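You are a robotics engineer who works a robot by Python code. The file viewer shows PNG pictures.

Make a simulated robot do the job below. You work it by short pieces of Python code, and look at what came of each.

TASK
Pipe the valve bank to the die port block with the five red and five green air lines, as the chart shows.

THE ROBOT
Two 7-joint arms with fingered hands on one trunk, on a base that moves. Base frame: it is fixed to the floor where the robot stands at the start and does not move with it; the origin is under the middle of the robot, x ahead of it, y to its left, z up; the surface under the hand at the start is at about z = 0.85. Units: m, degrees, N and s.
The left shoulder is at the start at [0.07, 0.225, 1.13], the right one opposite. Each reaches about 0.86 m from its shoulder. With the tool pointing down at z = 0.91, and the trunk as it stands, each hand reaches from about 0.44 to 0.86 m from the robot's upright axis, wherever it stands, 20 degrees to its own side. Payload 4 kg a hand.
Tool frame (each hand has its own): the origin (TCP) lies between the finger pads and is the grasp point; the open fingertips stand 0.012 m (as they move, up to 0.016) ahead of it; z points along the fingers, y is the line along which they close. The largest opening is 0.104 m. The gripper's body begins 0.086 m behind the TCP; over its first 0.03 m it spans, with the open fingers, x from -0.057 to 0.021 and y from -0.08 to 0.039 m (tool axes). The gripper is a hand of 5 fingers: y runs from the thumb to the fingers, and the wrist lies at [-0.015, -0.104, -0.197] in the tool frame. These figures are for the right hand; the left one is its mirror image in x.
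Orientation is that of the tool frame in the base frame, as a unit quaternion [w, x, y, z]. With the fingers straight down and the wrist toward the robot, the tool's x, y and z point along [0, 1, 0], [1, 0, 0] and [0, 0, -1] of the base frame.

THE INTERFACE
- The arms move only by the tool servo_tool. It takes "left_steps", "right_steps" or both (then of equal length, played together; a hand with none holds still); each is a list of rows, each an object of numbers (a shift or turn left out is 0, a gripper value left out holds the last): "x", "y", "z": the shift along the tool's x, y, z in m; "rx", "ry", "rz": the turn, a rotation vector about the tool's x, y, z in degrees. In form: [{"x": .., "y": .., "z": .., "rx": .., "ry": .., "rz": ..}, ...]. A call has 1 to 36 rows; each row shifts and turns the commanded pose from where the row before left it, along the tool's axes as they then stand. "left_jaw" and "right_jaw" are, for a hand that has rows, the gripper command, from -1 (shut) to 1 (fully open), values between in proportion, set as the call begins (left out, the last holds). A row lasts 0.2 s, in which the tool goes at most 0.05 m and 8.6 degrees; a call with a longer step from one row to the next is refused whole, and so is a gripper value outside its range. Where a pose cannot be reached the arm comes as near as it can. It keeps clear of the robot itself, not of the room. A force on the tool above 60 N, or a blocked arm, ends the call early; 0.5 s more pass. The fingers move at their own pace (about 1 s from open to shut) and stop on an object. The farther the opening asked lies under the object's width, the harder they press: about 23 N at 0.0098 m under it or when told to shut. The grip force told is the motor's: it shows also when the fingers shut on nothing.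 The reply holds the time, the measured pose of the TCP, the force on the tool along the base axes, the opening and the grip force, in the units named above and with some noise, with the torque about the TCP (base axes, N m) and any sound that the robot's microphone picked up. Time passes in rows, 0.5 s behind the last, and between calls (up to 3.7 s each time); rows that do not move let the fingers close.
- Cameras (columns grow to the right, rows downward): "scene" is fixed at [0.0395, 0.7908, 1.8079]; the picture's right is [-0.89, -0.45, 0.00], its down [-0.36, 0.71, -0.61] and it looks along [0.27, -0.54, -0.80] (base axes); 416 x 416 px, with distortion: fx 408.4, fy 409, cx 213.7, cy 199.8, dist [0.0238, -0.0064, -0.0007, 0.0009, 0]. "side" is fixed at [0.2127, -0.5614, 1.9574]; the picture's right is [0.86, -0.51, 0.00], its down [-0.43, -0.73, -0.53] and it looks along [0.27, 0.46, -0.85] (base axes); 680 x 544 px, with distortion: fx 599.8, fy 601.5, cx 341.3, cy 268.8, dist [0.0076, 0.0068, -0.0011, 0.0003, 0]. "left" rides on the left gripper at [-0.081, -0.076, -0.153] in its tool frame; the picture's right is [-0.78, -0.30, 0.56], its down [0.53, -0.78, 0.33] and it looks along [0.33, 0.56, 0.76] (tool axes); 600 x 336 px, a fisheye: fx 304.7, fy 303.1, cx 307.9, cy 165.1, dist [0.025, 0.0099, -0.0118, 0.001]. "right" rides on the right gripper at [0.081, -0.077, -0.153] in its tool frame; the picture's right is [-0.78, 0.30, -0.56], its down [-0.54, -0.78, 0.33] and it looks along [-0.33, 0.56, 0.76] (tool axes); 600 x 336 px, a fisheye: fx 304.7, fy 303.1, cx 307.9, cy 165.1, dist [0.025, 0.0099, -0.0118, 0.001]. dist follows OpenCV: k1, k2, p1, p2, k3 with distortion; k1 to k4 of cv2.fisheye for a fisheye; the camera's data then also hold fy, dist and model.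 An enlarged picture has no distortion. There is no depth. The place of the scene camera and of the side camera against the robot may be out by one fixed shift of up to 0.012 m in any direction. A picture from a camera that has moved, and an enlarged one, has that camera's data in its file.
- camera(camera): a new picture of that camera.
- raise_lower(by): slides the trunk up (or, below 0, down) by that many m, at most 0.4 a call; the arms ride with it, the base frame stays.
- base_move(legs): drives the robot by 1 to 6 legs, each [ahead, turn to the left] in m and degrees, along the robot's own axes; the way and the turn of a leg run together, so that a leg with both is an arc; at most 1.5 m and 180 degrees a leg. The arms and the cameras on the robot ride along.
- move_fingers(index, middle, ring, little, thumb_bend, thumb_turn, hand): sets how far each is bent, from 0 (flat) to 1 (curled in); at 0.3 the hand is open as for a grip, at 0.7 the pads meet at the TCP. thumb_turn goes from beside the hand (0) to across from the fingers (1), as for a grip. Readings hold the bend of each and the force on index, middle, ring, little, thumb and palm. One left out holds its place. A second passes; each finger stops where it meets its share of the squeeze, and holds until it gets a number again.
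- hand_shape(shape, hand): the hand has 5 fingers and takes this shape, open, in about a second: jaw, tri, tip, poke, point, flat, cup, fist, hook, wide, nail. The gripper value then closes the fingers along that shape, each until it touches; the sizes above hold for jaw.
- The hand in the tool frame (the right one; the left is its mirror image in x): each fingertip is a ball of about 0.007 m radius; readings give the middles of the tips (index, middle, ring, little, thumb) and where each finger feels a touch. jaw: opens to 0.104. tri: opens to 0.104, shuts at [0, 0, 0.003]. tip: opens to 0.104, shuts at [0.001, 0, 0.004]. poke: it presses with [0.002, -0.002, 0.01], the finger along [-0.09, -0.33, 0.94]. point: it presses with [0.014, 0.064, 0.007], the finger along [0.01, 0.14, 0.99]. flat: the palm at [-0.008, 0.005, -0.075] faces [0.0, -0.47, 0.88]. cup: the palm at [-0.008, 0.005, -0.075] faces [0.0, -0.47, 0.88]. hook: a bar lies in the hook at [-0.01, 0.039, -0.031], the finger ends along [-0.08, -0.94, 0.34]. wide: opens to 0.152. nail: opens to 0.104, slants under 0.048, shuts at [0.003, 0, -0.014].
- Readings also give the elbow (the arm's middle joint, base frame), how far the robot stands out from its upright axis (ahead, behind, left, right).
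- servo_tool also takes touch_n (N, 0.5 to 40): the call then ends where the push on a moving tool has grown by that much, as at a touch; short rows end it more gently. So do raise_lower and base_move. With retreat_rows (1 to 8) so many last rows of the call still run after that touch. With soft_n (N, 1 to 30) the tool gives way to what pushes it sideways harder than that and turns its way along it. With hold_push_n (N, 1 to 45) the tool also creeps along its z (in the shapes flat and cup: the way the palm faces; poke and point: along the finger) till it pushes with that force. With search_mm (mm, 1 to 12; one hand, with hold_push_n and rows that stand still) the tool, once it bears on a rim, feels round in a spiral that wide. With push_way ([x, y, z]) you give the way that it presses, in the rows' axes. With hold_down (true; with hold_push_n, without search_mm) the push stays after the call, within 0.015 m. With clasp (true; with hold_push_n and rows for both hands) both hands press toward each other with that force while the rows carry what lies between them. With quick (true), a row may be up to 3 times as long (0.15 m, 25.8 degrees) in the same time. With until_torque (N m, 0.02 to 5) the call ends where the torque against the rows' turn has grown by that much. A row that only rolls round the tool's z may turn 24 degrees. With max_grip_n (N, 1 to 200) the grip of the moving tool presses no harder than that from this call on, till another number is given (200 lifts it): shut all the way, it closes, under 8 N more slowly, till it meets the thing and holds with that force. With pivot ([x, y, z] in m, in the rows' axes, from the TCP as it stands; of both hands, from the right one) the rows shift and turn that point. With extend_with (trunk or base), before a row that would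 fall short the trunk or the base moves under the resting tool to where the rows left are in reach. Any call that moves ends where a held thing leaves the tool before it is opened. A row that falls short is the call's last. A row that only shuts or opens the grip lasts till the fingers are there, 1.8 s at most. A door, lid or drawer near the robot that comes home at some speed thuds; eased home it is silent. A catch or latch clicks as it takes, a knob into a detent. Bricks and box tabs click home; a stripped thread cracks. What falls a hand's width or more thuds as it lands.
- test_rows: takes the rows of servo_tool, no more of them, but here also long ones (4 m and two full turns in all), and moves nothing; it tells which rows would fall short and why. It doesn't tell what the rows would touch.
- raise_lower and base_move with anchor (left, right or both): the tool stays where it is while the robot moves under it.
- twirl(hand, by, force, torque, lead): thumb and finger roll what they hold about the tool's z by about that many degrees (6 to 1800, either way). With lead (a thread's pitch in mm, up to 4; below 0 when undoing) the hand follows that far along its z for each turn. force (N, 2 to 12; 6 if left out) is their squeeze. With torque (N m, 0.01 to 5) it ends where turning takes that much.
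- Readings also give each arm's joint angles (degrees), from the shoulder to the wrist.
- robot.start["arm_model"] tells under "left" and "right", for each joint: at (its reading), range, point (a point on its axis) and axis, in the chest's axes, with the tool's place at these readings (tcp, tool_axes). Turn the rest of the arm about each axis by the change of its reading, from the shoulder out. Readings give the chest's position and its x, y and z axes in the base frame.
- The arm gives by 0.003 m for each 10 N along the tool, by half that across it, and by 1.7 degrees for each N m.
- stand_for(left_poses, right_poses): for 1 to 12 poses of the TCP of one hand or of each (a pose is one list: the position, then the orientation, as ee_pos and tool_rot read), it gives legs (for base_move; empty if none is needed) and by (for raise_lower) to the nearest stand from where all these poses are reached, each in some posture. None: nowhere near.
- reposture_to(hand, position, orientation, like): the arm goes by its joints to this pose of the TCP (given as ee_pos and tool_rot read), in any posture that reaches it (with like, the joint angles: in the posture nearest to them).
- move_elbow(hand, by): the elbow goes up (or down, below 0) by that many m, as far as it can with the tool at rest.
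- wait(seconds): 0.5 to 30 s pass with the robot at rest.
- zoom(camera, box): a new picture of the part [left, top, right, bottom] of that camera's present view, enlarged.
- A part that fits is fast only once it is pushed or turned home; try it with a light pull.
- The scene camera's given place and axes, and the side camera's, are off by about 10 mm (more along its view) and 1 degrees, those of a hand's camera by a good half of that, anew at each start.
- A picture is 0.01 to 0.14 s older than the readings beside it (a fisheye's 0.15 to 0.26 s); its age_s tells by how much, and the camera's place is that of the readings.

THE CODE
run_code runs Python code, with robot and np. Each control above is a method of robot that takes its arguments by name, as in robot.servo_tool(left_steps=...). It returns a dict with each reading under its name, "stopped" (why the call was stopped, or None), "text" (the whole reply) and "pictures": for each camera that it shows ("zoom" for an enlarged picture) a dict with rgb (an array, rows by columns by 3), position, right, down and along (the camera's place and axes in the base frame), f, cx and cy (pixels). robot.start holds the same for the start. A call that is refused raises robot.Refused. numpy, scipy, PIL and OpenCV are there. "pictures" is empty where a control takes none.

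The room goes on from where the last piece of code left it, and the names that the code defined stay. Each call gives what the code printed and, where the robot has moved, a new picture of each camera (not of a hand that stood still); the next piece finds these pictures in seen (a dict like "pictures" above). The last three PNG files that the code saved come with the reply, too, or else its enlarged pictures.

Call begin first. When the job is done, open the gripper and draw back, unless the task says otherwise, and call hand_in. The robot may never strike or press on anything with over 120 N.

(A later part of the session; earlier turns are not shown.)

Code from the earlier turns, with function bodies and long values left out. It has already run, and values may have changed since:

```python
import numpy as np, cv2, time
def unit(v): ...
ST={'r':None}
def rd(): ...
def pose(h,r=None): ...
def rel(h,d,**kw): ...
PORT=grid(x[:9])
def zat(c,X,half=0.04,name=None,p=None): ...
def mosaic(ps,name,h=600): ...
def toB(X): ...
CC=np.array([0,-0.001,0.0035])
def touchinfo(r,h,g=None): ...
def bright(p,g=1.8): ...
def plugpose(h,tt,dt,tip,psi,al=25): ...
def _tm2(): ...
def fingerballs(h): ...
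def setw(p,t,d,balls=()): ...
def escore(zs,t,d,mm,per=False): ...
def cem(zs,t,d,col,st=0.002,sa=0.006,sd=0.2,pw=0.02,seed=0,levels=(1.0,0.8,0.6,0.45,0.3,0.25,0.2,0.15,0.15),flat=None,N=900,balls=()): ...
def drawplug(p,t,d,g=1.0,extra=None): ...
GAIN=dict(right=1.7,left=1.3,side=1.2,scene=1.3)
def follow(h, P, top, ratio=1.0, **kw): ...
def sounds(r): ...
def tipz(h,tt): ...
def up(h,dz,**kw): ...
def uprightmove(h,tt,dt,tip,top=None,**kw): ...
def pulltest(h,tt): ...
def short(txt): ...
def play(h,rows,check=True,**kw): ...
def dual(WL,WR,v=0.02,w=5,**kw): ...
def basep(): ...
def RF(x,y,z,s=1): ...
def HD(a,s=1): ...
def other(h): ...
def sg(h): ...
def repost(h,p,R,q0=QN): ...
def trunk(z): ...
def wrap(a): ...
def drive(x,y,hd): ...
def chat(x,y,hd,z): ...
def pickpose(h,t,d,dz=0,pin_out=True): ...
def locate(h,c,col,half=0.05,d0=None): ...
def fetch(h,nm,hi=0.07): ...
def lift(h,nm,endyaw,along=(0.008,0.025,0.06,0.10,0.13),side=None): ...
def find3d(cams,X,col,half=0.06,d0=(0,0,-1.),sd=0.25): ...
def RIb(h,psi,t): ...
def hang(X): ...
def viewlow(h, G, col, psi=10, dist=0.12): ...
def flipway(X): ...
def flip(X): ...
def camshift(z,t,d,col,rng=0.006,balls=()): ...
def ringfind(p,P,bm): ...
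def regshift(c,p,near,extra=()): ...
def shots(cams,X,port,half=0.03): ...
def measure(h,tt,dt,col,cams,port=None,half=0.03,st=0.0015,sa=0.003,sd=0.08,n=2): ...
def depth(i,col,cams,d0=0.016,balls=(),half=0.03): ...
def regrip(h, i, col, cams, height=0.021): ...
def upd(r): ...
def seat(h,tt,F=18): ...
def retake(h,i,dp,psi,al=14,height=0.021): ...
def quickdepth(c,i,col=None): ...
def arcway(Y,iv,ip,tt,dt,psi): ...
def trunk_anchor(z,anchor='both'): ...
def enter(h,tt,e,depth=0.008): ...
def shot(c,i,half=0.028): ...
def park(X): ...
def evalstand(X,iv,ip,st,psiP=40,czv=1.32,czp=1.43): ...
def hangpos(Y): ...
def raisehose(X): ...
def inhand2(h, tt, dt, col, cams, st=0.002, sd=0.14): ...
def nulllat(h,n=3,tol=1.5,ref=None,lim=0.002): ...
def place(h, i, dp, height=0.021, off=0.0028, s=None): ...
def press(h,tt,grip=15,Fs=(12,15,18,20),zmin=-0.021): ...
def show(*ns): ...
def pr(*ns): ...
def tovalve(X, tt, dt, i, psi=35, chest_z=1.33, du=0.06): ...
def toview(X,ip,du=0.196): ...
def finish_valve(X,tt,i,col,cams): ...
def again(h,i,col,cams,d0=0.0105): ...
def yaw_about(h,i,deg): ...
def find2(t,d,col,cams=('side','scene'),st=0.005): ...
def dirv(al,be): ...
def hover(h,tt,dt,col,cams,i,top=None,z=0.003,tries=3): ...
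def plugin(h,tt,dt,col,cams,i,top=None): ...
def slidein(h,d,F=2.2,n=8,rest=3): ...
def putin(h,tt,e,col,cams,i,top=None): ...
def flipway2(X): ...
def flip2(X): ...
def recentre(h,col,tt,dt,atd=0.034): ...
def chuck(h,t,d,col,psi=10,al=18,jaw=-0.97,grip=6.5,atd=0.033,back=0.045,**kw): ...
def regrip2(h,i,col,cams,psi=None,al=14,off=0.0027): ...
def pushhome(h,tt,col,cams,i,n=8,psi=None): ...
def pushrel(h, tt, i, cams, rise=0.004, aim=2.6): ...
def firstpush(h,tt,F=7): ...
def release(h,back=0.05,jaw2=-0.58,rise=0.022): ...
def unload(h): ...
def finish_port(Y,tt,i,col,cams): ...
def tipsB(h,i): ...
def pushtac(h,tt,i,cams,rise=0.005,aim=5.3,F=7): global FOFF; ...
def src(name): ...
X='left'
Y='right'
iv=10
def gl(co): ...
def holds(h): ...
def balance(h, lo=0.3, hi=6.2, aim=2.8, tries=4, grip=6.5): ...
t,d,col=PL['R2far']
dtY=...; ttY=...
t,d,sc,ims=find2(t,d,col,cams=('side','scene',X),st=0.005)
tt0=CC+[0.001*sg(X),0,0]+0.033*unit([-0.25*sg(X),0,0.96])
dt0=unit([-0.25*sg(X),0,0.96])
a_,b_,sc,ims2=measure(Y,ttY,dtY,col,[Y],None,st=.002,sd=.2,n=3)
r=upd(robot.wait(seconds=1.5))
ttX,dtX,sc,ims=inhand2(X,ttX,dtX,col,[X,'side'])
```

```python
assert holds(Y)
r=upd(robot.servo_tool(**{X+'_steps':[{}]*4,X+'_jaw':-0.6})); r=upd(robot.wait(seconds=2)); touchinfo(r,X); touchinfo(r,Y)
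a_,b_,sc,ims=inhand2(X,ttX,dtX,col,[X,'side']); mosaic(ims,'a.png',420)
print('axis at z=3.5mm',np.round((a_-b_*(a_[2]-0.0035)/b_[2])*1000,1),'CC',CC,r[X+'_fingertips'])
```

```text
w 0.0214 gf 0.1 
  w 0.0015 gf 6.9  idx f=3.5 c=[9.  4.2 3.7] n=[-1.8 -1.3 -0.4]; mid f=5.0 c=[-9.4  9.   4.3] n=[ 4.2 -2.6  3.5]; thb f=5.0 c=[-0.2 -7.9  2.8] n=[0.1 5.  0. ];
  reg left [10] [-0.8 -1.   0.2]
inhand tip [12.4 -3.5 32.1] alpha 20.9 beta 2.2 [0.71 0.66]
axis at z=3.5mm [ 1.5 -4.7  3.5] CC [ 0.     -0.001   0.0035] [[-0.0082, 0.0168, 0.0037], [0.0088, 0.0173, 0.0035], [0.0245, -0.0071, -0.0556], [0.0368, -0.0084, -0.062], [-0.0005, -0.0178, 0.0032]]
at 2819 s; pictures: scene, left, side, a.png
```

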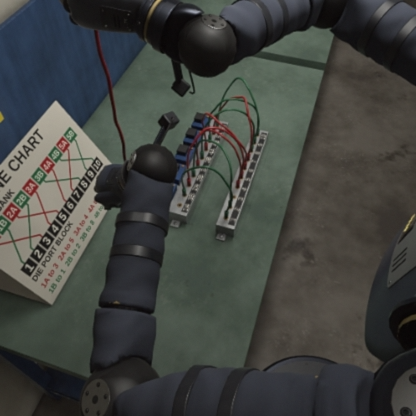

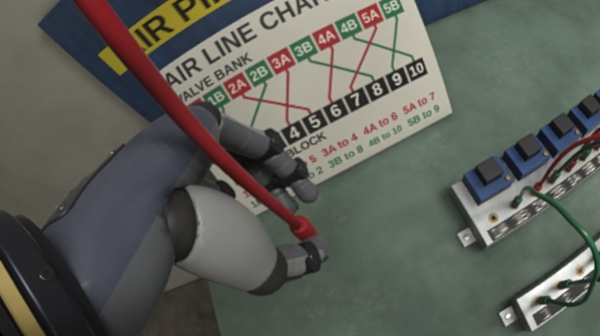

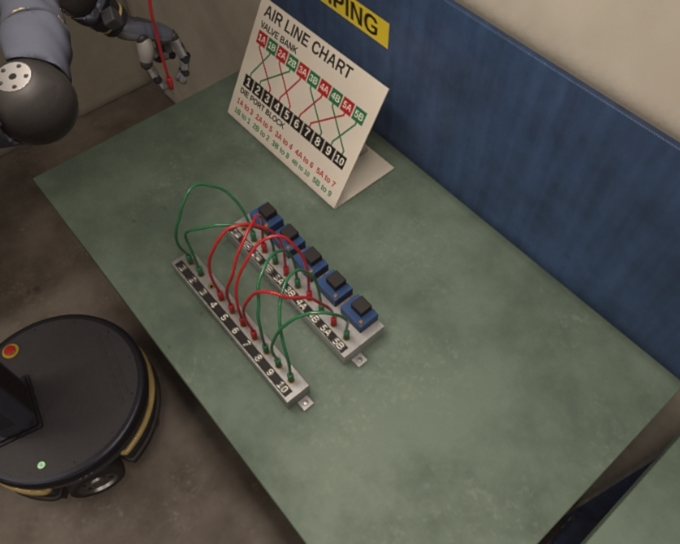

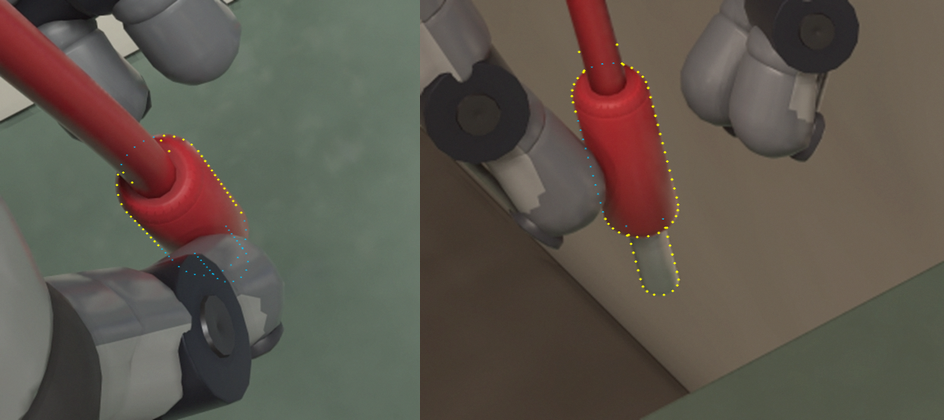

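```python
r=upd(robot.servo_tool(**{X+'_steps':[{'x':0.0008,'y':-0.003,'z':-0.001},{'x':0.0008,'y':-0.003,'z':-0.001},{},{},{},{},{}]})); touchinfo(r,Y)
a_,b_,sc,ims=inhand2(X,a_,b_,col,[X,'side']); ax_=a_-b_*(a_[2]-0.0035)/b_[2]; print('axis',np.round(ax_*1000,1))
m_=(ax_-[0.0003,-0.001,0.0035])*[1,1,0]
if 0.0006<np.linalg.norm(m_)<0.008: r=upd(robot.servo_tool(**{X+'_steps':[{'x':float(m_[0]),'y':float(m_[1])},{},{},{}]}))
r=upd(robot.servo_tool(**{X+'_steps':[{}]*10,X+'_jaw':-0.97},max_grip_n=6.5)); touchinfo(r,X); touchinfo(r,Y); print(r[X+'_fingertips'])
ttX,dtX,sc,ims=inhand2(X,tt0,dt0,col,[X,'side'])
a_,b_,sc,ims2=measure(Y,ttY,dtY,col,[Y],None,st=.002,sd=.2,n=3)
mosaic(ims+[bright(zat(Y,pose(Y)[0]+pose(Y)[1]@CC,0.035),GAIN[Y])],'a.png',420)
```

```text
w 0.0015 gf 7.2  idx f=3.7 c=[9.  4.2 3.7] n=[-1.7  0.9 -1.1]; mid f=4.6 c=[-9.4  9.   4.3] n=[ 4.7 -2.5  3. ]; thb f=5.3 c=[-0.2 -7.9  2.8] n=[-0.1  4.9  0.4];
  reg left [10] [-0.6 -0.1 -0.1]
inhand tip [ 8.5 -6.  35.1] alpha 9.0 beta 2.0 [0.09 0.1 ]
axis [ 3.5 -7.1  3.5]
  w 0.0 gf 6.9 
  w 0.0013 gf 7.0  idx f=3.8 c=[9.  4.2 3.7] n=[-1.7  0.7 -0.5]; mid f=4.7 c=[-9.4  9.   4.3] n=[ 4.5 -2.9  3.7]; thb f=5.4 c=[-0.2 -7.9  2.8] n=[0.3 5.  0.5];
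[[-0.0093, 0.0003, 0.0038], [0.0097, 0.0017, 0.0039], [0.0248, -0.0044, -0.0654], [0.0377, -0.0063, -0.0703], [0.0011, -0.0044, 0.0033]]
  reg left [10] [-1.3 -0.9  0. ]
inhand tip [12.   1.  34.2] alpha 23.1 beta 2.2 [0.36 0.11]
inhand tip [-11.3  -7.1  31.1] alpha -21.3 beta -11.9 [0.76]
at 2842 s; pictures: scene, left, side, a.png
```

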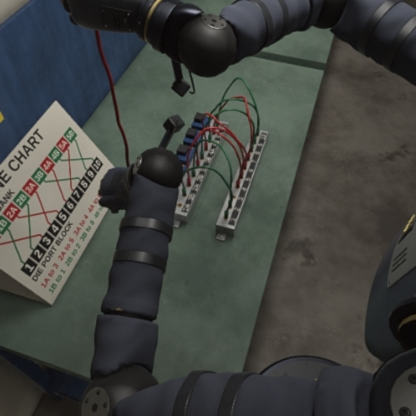

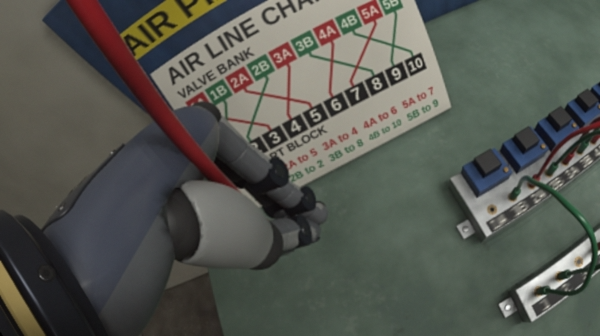

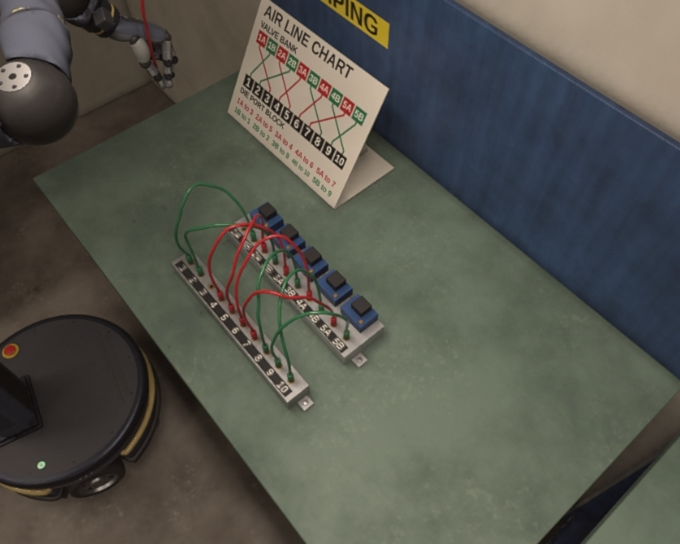

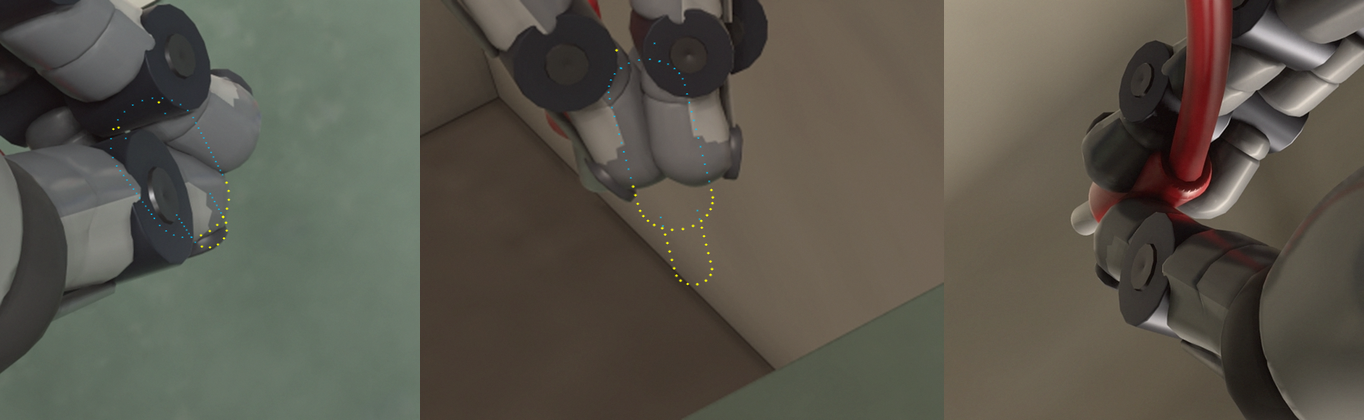

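```python
r=upd(robot.servo_tool(**{X+'_steps':[{}]*5,X+'_jaw':-0.2})); touchinfo(r,Y)
a_,b_,sc,ims2=measure(Y,np.array([-0.003,0.003,0.036]),unit([-0.1,0.1,1]),col,[Y],None,st=.003,sd=.25,n=4)
z_=bright(zat(X,pose(X)[0],0.06),GAIN[X]); z2_=bright(zat('side',pose(X)[0],0.06),GAIN['side'])
mosaic([z_,z2_]+ims2,'a.png',420); print(r[Y+'_fingertips'])
```

```text
w 0.0013 gf 6.8  idx f=4.7 c=[8.6 5.1 4.7] n=[-1.3 -0.3 -3.1]; mid f=4.7 c=[-9.4  9.   4.3] n=[ 3.9 -3.1  3.6]; thb f=5.2 c=[-0.2 -7.9  2.8] n=[0.4 4.7 0.3];
inhand tip [-3.6  0.6 35. ] alpha -9.1 beta -1.8 [0.64]
[[0.0086, 0.0051, 0.0047], [-0.0094, 0.009, 0.0043], [-0.025, -0.0052, -0.0653], [-0.0363, -0.0049, -0.0703], [-0.0002, -0.0079, 0.0028]]
at 2846 s; pictures: scene, left, side, a.png
```

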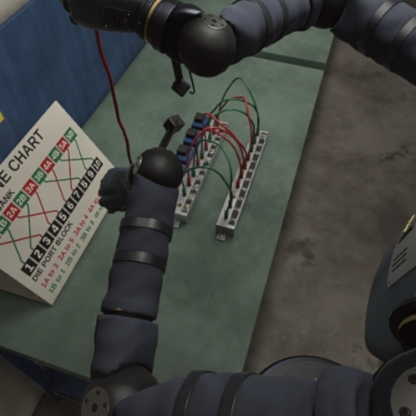

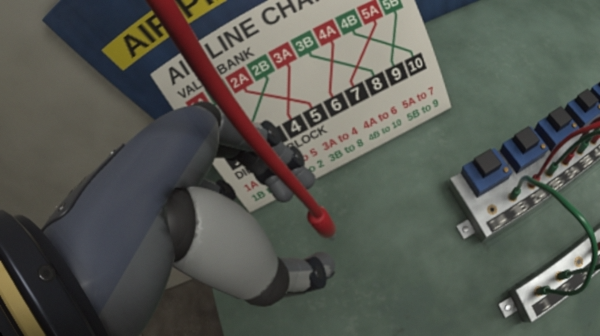

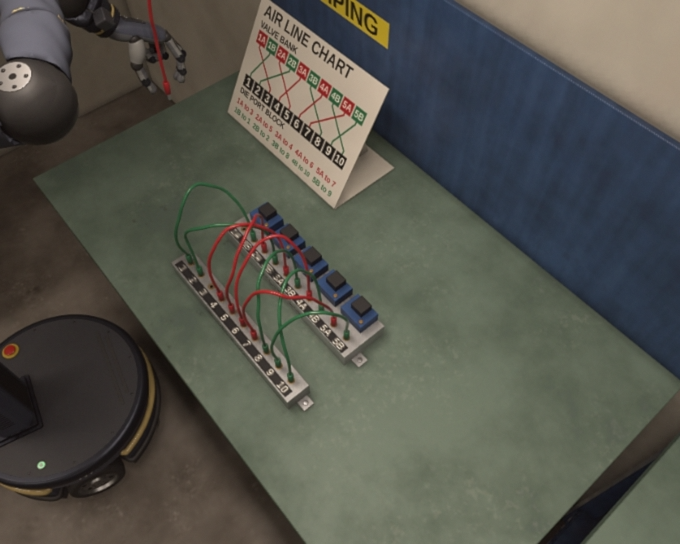

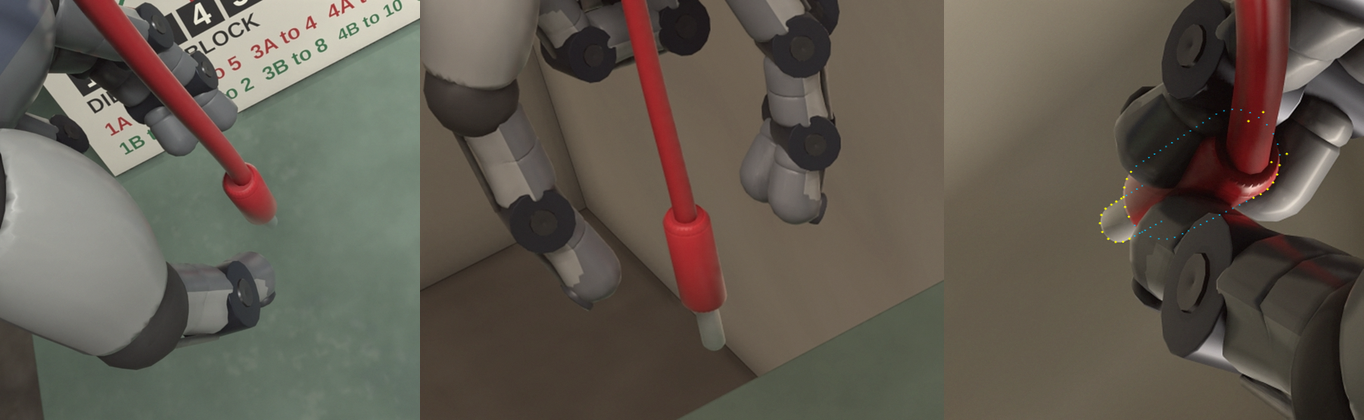

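```python
pY,RY=pose(Y); print(pY,np.round(RY,2))
z_=bright(zat('scene',pY,0.05),GAIN['scene']); z2_=bright(zat(Y,pY+RY@CC,0.045),GAIN[Y])
mosaic([z_,z2_],'a.png',600)
```

```text
[0.4754 0.3435 1.5516] [[ 0.21  0.6   0.77]
 [-0.15  0.8  -0.58]
 [-0.97  0.    0.26]]
Traceback (most recent call last):
  File "code255", line 2, in <module>
    z_=bright(zat('scene',pY,0.05),GAIN['scene']); z2_=bright(zat(Y,pY+RY@CC,0.045),GAIN[Y])
              ~~~^^^^^^^^^^^^^^^^^
Refused: -3.33319897948725 is not a number from 0 to 416
at 2846 s; pictures: none, as the robot has not moved
```

```python
r=upd(robot.wait(seconds=4)); touchinfo(r,Y)
pa,Ra=pose(X); t=pa+Ra@np.array([0.003,-0.001,0.040]); d=np.array([0,0,-1.])
t,d,sc,ims=find2(t,d,col,cams=('side',X),st=0.006); print(toB(t),d,sc,'in tool',np.round(Ra.T@(t-pa)*1000,1),Ra.T@d)
z2_=bright(zat(Y,pY+RY@CC,0.045),GAIN[Y]); mosaic(ims+[z2_],'a.png',450)
```

```text
w 0.0013 gf 7.5  idx f=4.6 c=[8.6 5.1 4.7] n=[-2.   0.3 -2.6]; mid f=4.7 c=[-9.4  9.   4.3] n=[ 4.1 -3.5  3.1]; thb f=5.3 c=[-0.2 -7.9  2.8] n=[ 0.   4.8 -0.3];
plug [-0.1868  0.1321  1.1236] dir [-0.037   0.0645 -0.9972] score [0.7  0.37] [np.float64(1.06), np.float64(1.07), np.float64(1.07), np.float64(1.06)]
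[-0.1868  0.1321  1.1236] [-0.037   0.0645 -0.9972] [0.7  0.37] in tool [-3.7 -4.1 38.5] [ 0.3257 -0.0002  0.9455]
at 2850 s; pictures: scene, side, a.png
```

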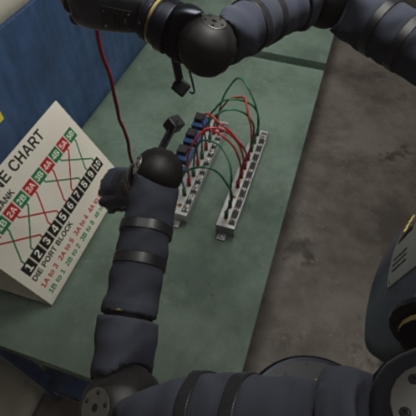

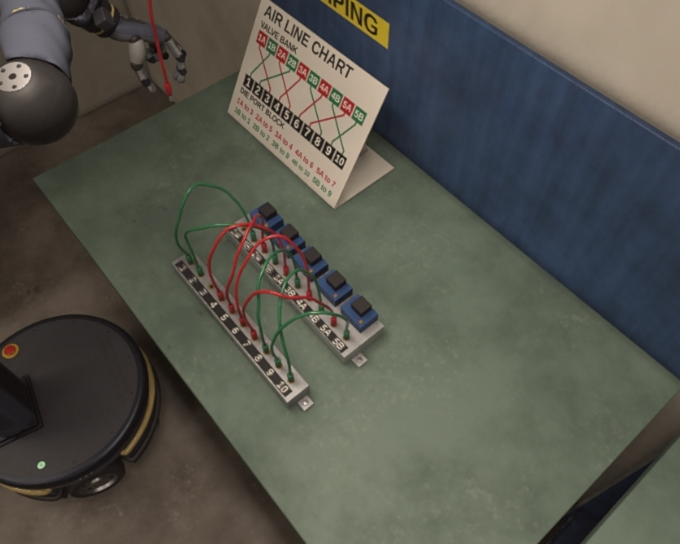

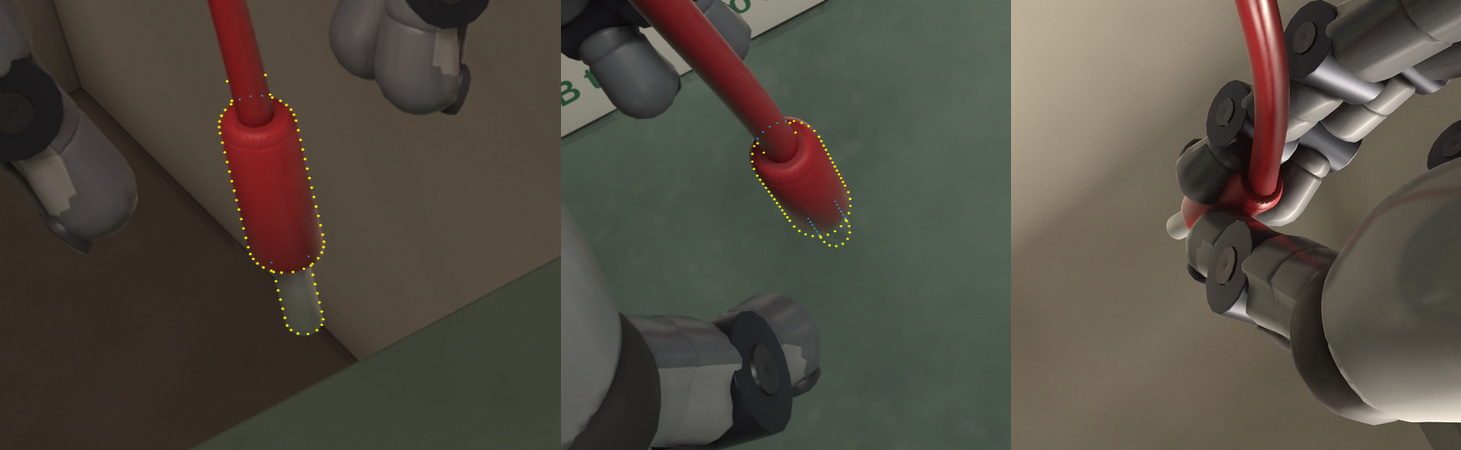

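```python
try:
    ttX,dtX=chuck(X,t,d,col,lo=-2.5,hi=4.2,aim=1.0,tries=2,back=0.02,atd=0.032)
    ttX,dtX,sc,ims=inhand2(X,ttX,dtX,col,[X,'side']); mosaic(ims,'a.png',400)
except AssertionError as ex: print('EX',ex)
touchinfo(ST['r'],X); touchinfo(ST['r'],Y)
```

```text
own-camera shift [0.3 0.9 0. ] [0.57] move [0.3 0.6 0. ]
  w 0.0037 gf 5.6  idx f=1.1 c=[-8.4  3.2  3. ] n=[ 3.5 -0.5 -2. ]; mid f=4.3 c=[8.9 9.4 4.4] n=[-2.4 -3.2 -0.7]; thb f=4.7 c=[-0.9 -9.8  3.2] n=[0.8 5.7 0.4];
  balance 6.2 [1.1, 4.3] 4.7 other 0.0013 [4.6, 4.7, 0.0, 0.0, 5.2, 0.0]
  w 0.0041 gf 2.3  idx f=3.2 c=[-9.  11.2  3.5] n=[ 3.1 -5.  -0.8]; thb f=3.3 c=[ 0.1 -9.7  2.7] n=[-1.5  6.2  0.5];
  balance -4.9 [3.2, 0.2] 3.3 other 0.0013 [4.6, 4.8, 0.0, 0.0, 5.1, 0.0]
EX no good grip
  w 0.0041 gf 2.3  idx f=3.2 c=[-9.  11.2  3.5] n=[ 3.1 -5.  -0.8]; thb f=3.3 c=[ 0.1 -9.7  2.7] n=[-1.5  6.2  0.5];
  w 0.0013 gf 7.0  idx f=4.6 c=[8.6 5.1 4.7] n=[-0.7 -0.5 -2.9]; mid f=4.8 c=[-9.4  9.   4.3] n=[ 4.2 -2.8  3.9]; thb f=5.1 c=[-0.2 -7.9  2.8] n=[0.2 5.5 0.6];
at 2864 s; pictures: scene, left, side, chuck.png
```

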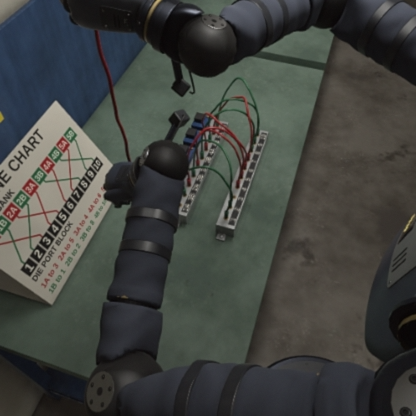

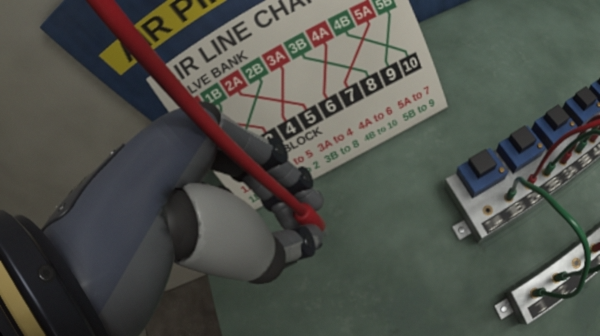

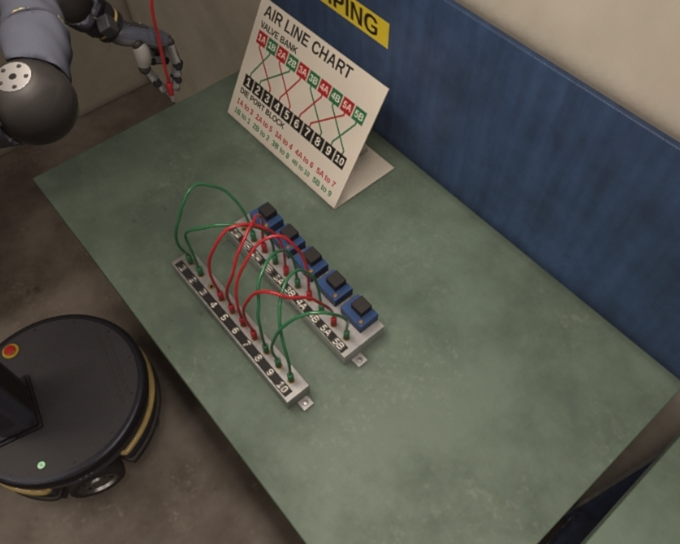

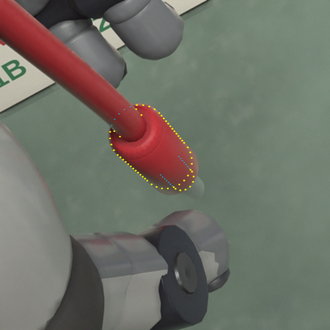

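```python
def tryclose(h,m,wait=3.0,grip=6.5):
    assert holds(other(h))
    upd(robot.servo_tool(**{h+'_steps':[{},{},{'x':m},{},{}],h+'_jaw':-0.62})); upd(robot.wait(seconds=wait))
    r=upd(robot.servo_tool(**{h+'_steps':[{}]*10,h+'_jaw':-0.97},max_grip_n=grip)); touchinfo(r,h)
    F=np.array(r[h+'_fingertips'])*1000; b=F[1,1]-F[0,1]; print('b',b,r[h+'_finger forces'],'other',r[other(h)+'_finger forces']); return b
b=tryclose(X,-0.0009)
ttX,dtX,sc,ims=inhand2(X,tt0,dt0,col,[X,'side']); mosaic(ims,'a.png',400)
```

```text
w 0.0043 gf 6.4  idx f=3.9 c=[-8.8 11.5  3.6] n=[ 3.2 -3.5 -0.7]; mid f=3.1 c=[9.6 7.2 2.8] n=[-5.1 -2.5  2.6]; thb f=5.0 c=[ 0.4 -8.8  2.4] n=[-0.5  6.5  1.3];
b -4.3 [3.9, 3.1, 0.0, 0.0, 5.0, 0.0] other [4.7, 4.7, 0.0, 0.0, 5.2, 0.0]
  reg left [10] [-0.6 -0.2 -0.1]
inhand tip [ 4.4  2.3 35.9] alpha 9.4 beta -1.8 [0.55 0.65]
at 2874 s; pictures: scene, side, a.png
```

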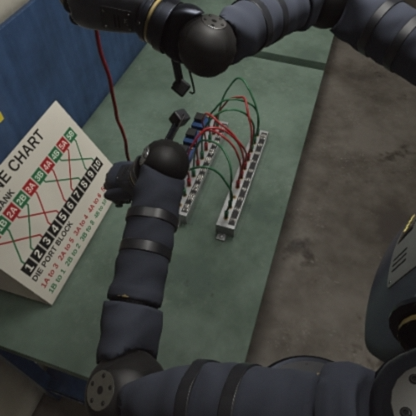

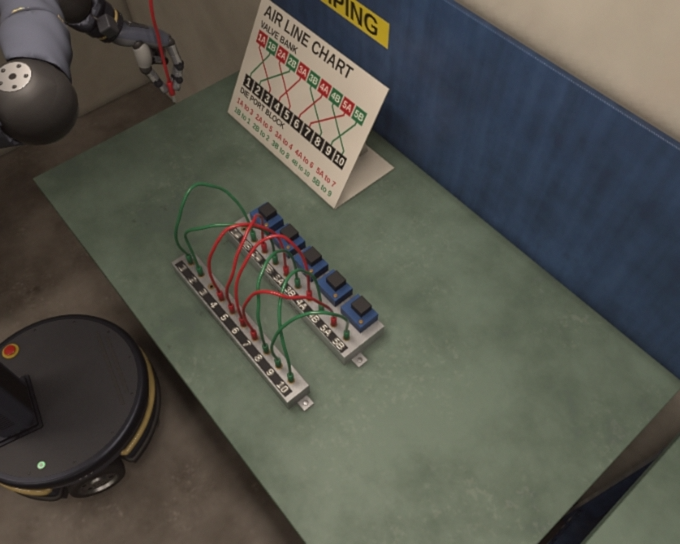

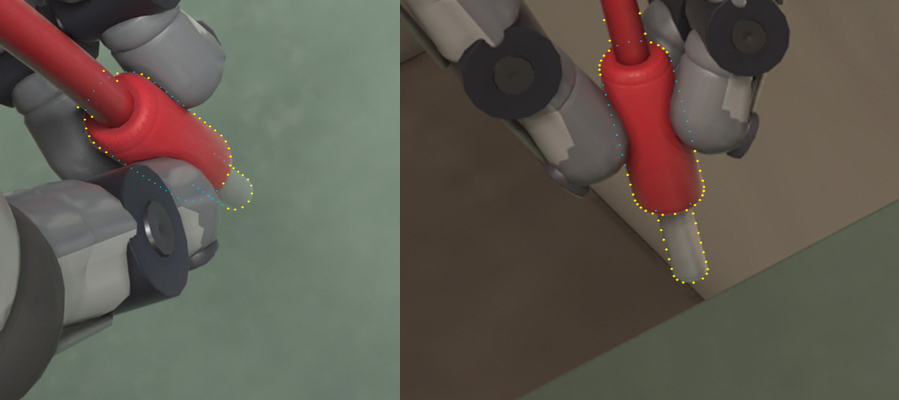

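```python
b=tryclose(X,-0.0009)
if b>4.5: b=tryclose(X,0.0005)
elif b<-2.8: b=tryclose(X,-0.0008)
ttX,dtX,sc,ims=inhand2(X,tt0,dt0,col,[X,'side']); mosaic(ims,'a.png',400)
```

```text
w 0.0036 gf 6.4  idx f=3.0 c=[-9.1  6.7  4. ] n=[ 3.9 -1.9  0. ]; mid f=4.0 c=[9.2 7.9 4.3] n=[-4.2 -2.6  2.1]; thb f=6.4 c=[-0.9 -9.8  3.9] n=[ 0.8  5.  -0.8];
b 1.2000000000000002 [3.0, 4.0, 0.1, 0.0, 6.4, 0.0] other [4.8, 4.7, 0.1, 0.1, 5.1, 0.1]
  reg left [10] [-0.6 -0.1 -0.1]
inhand tip [ 8.  -0.9 35.3] alpha 12.6 beta -4.6 [0.76 0.69]
at 2887 s; pictures: scene, side, a.png
```

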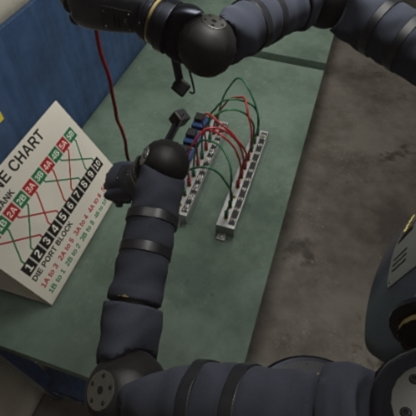

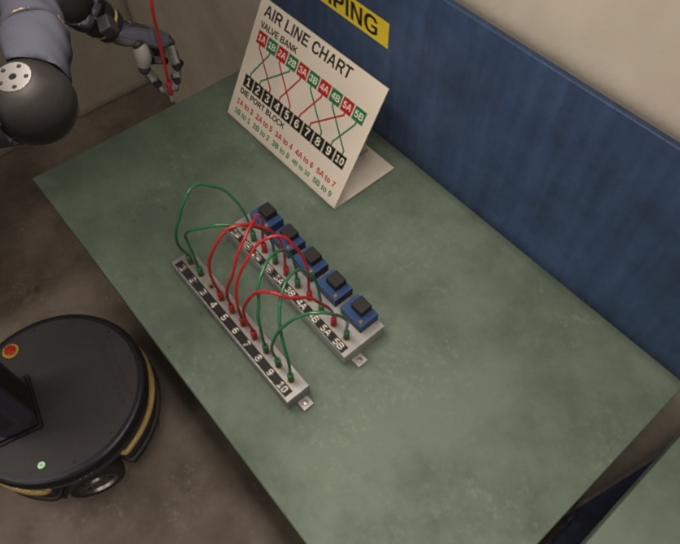

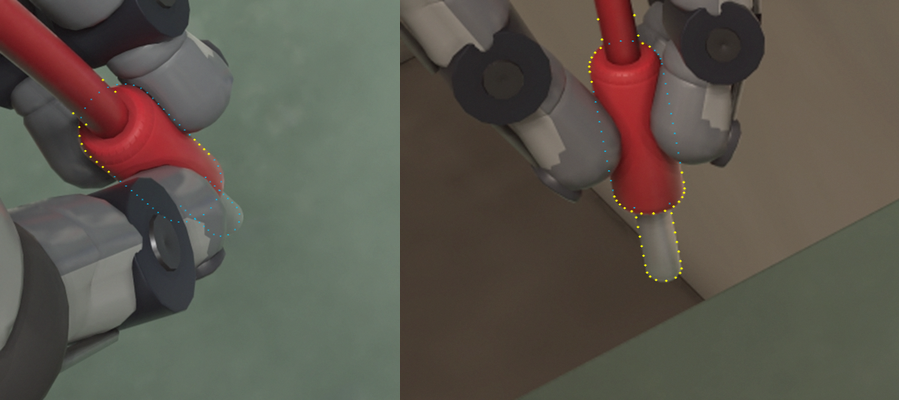

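```python
r=upd(robot.servo_tool(**{X+'_steps':[{}]*3,X+'_jaw':-0.97},max_grip_n=7))
rel(Y,[0,0,-0.008],v=0.004); trunk(1.33); r=rd(); touchinfo(r,X); touchinfo(r,Y)
best=None
for al_,be_ in [(-15,0),(5,0),(20,0),(-35,0)]:
    dt_=unit([np.sin(np.radians(al_)),0,np.cos(np.radians(al_))])
    res=measure(Y,CC+0.033*dt_,dt_,col,[Y,'scene'],None,st=.002,sd=.15,n=2)
    if best is None or res[2].sum()>best[2].sum(): best=res
mosaic(best[3],'a.png',550); print(best[0],best[1])
```

```text
w 0.0037 gf 7.2  idx f=3.5 c=[-9.1  6.7  4. ] n=[ 3.9 -2.2 -0.7]; mid f=4.6 c=[9.2 7.9 4.3] n=[-4.2 -3.6  2.8]; thb f=6.5 c=[-0.9 -9.8  3.9] n=[ 0.4  4.5 -0.9];
  w 0.0012 gf 7.0  idx f=4.8 c=[8.6 5.1 4.7] n=[-1.6 -1.  -1.1]; mid f=5.1 c=[-8.2  8.3  4.4] n=[ 3.  -3.6  0.1]; thb f=4.5 c=[ 0.2 -8.5  2.7] n=[ 0.3  6.2 -0.1];
inhand tip [-3.4  0.9 36.3] alpha -8.6 beta -1.8 [0.42 0.62]
inhand tip [-3.3  1.2 36.3] alpha -8.5 beta -1.3 [0.41 0.63]
inhand tip [-2.3  1.4 36.5] alpha -4.5 beta -0.5 [0.34 0.67]
inhand tip [-10.1   2.4  33.2] alpha -19.7 beta 1.3 [0.77 0.48]
[-0.0101  0.0024  0.0332] [-0.3362  0.0227  0.9415]
at 2894 s; pictures: scene, right, left, side, a.png
```

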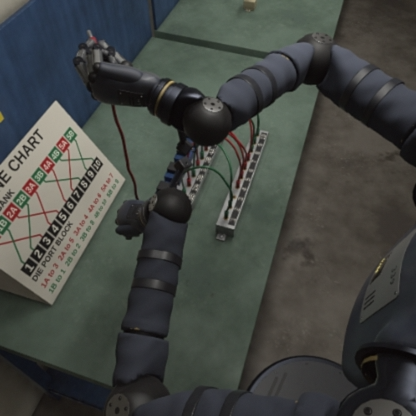

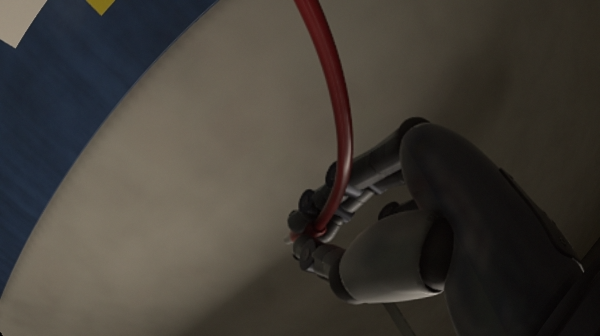

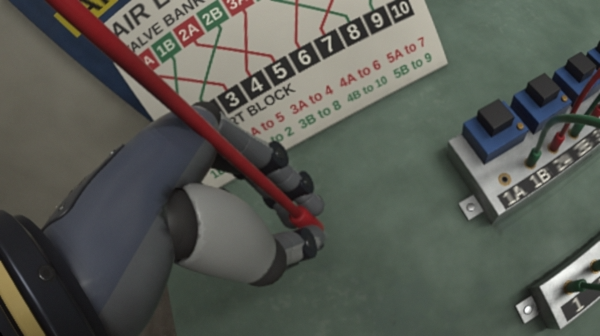

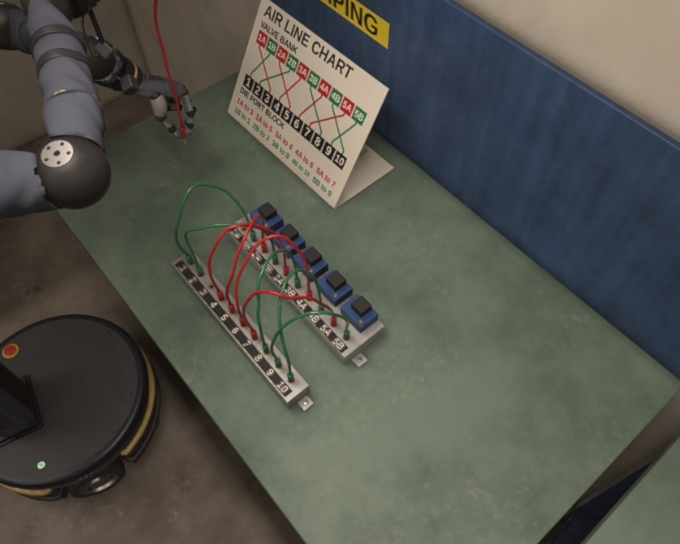

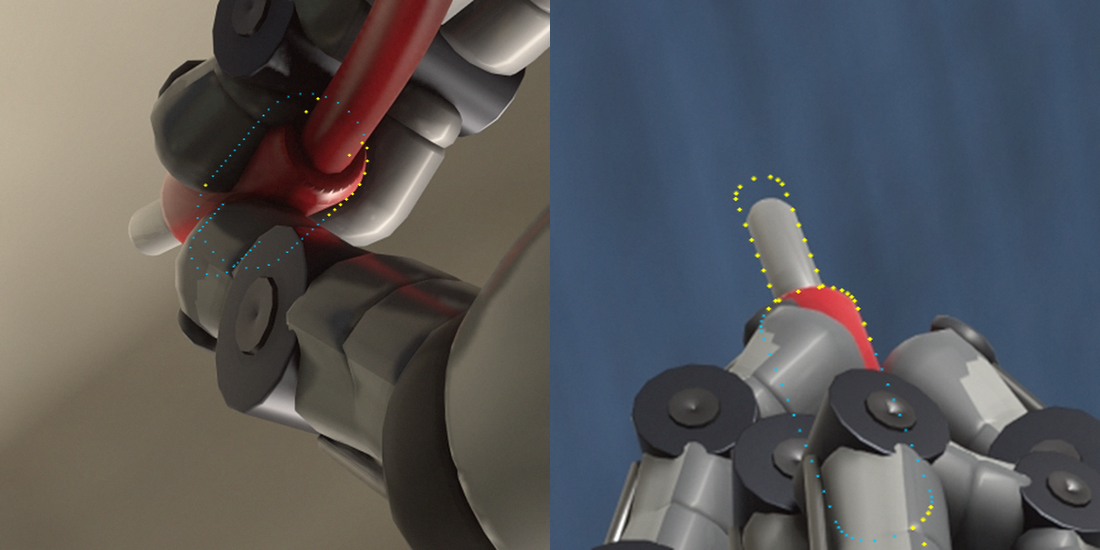

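```python
ttY=np.array([-0.0023,0.0014,0.0365]); dtY=unit([np.sin(np.radians(-4.5)),-0.01,1])
trunk(1.43); drive(-0.215,0.14,10); r=upd(robot.wait(seconds=1)); touchinfo(r,X); touchinfo(r,Y)
print(toB(pose(X)[0]),toB(pose(Y)[0]))
ttX,dtX,sc,ims=inhand2(X,ttX,dtX,col,[X,'side']); mosaic(ims,'a.png',400)
```

```text
legs [[0.0, 85.238], [-0.295, 0.0], [0.0, -73.338]]
None [-0.2153, 0.1401, 9.8] []
  w 0.0052 gf 5.5  idx f=2.7 c=[-8.8  8.1  4.6] n=[ 3.3 -2.7 -1.1]; mid f=3.8 c=[7.8 7.  2.7] n=[-2.5 -2.4  1.2]; thb f=4.2 c=[ -0.8 -10.    1.9] n=[1.  5.9 1.1];
  w 0.0016 gf 7.1  idx f=4.9 c=[9.1 5.5 4.5] n=[-2.   0.3 -0.5]; mid f=5.0 c=[-8.5  6.1  1.1] n=[ 5.2 -0.2  3.6]; thb f=4.6 c=[ 0.1 -6.9  1.4] n=[0.4 6.3 0.2];
[-0.0216  0.0654  1.1465] [0.0327 0.1446 1.5282]
  reg left [2] [ 0.3 -0.2  0. ]
inhand tip [ 6.  -1.1 35.7] alpha 12.8 beta -3.9 [0.44 0.47]
at 2905 s; pictures: scene, right, left, side, a.png
```

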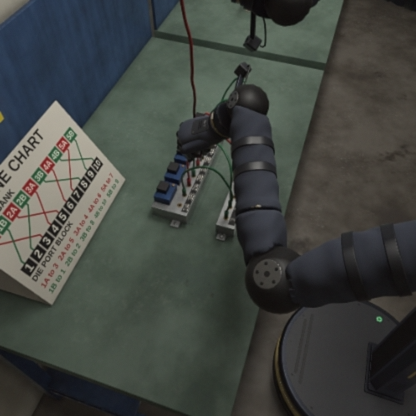

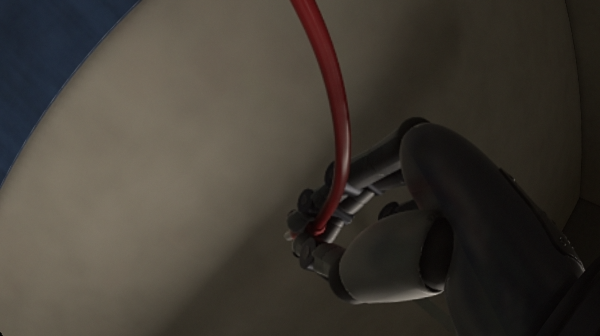

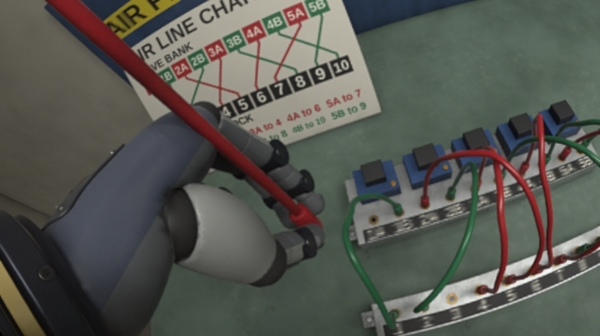

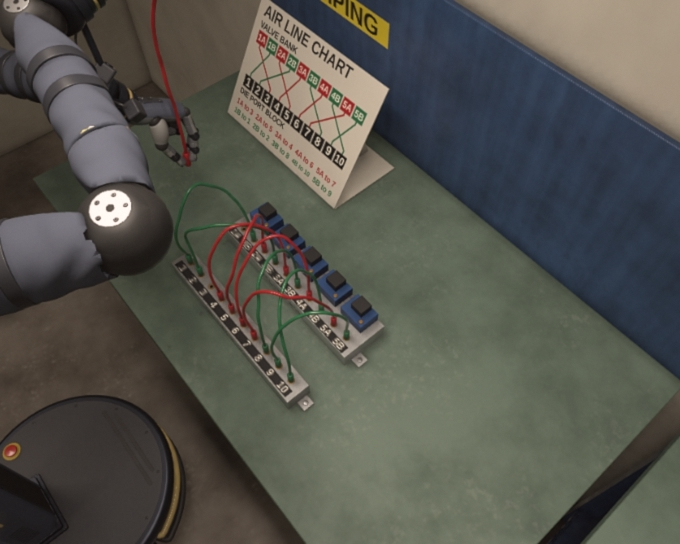

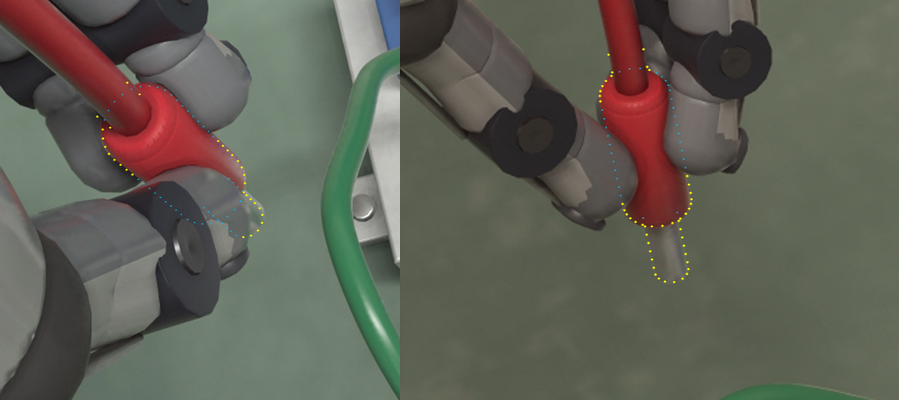

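```python
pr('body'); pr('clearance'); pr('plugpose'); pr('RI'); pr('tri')
za=robot.zoom(camera='side',box=[150,160,290,272])['pictures']['zoom']
pl=robot.camera(camera='left')['pictures']['left']
for psi in (36,45,55,65):
    P_=plugpose(X,ttX,dtX,PORT[10]+[0,0,-0.016],psi,17)
    print(psi,'cam',np.round(toB(P_[0]+P_[1]@[-0.081,-0.076,-0.153]),3),'wrist',np.round(toB(P_[0]+P_[1]@[0.015,-0.104,-0.197]),3),'thumbbase',np.round(toB(P_[0]+P_[1]@[0.0,-0.06,-0.08]),3), 'idx knuckle',np.round(toB(P_[0]+P_[1]@[-0.015,0.035,-0.06]),3))
```

```text
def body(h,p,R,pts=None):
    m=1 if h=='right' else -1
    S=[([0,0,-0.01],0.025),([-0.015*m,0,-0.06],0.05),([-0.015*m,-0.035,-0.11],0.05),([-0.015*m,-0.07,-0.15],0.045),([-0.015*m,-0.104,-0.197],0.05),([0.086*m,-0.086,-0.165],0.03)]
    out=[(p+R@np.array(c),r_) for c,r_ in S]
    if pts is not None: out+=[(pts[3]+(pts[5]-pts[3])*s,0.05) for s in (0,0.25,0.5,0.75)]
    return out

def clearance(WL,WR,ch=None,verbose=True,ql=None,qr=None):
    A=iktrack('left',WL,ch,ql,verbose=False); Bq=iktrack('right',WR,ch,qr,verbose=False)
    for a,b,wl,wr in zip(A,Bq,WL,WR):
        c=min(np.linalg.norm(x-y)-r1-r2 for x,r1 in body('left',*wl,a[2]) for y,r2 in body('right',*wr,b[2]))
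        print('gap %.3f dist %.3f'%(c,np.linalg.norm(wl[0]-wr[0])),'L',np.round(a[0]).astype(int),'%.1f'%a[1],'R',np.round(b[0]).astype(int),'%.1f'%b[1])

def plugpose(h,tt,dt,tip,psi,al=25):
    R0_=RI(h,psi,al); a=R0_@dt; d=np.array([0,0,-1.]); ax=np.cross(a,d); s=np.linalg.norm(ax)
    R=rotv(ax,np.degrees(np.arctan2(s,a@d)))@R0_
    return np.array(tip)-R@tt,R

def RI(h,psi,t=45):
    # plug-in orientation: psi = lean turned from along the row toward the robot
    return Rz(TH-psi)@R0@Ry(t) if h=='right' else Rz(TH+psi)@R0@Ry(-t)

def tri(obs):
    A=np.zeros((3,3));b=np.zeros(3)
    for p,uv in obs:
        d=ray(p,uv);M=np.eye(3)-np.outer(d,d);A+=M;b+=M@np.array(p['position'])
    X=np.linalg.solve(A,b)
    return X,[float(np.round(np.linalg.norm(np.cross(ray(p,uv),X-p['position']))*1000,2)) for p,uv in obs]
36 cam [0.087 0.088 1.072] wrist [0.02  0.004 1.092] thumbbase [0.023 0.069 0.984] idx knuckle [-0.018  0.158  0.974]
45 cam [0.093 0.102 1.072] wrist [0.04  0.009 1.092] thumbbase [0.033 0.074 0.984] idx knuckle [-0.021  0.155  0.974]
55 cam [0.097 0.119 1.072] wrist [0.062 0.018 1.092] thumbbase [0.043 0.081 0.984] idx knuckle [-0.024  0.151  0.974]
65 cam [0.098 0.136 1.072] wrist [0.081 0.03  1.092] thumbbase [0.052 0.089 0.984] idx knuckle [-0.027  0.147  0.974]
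at 2905 s; pictures: 4290_zoom.png
```

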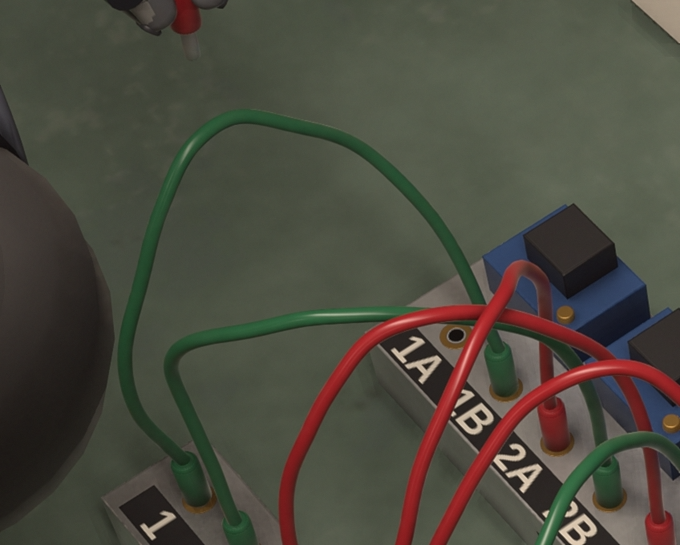

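```python
tovalve(X,ttX,dtX,iv,psi=36,chest_z=1.32,du=0.13)
ttX,dtX,sc,ims=measure(X,ttX,dtX,col,[X,'side'],PORT[iv],st=.002,n=3); mosaic(ims,'a.png',450)
```

```text
w 0.0022 gf 6.8  idx f=6.5 c=[-9.5  6.4  4.2] n=[ 3.4 -1.  -0.7]; mid f=6.8 c=[9.7 5.9 3. ] n=[-4.9 -2.   1.3]; thb f=5.7 c=[-1.1 -9.7  2.5] n=[1.7 5.8 0.3];
  w 0.0016 gf 6.9  idx f=4.9 c=[9.1 5.5 4.5] n=[-1.6  0.4  0.9]; mid f=5.0 c=[-9.2  4.9  1.7] n=[5.3 1.2 2.7]; thb f=4.1 c=[ 0.1 -6.9  1.4] n=[0.5 5.8 0.3];
None pos [0.4263, 0.2172, 0.9513] q [0.116, 0.378, 0.918, -0.011] F [0.3, 0.1, 0.1] w 0.0022 gf 6.8 J [56.1, -0.5, -71.4, 64.9, 9.6, -83.8, 101.8] elb [0.0921, 0.4019, 1.1409]
  reg left [10] [-0.5 -0.1 -0.1]
inhand tip [ 3.1 -1.  34.4] alpha 9.2 beta -4.7 [0.65 0.63]
  tip-port u,v,z mm [ 2.54  0.68 26.82] tilt u,v deg [3.4 1.4]
at 2918 s; pictures: scene, right, left, side, a.png
```

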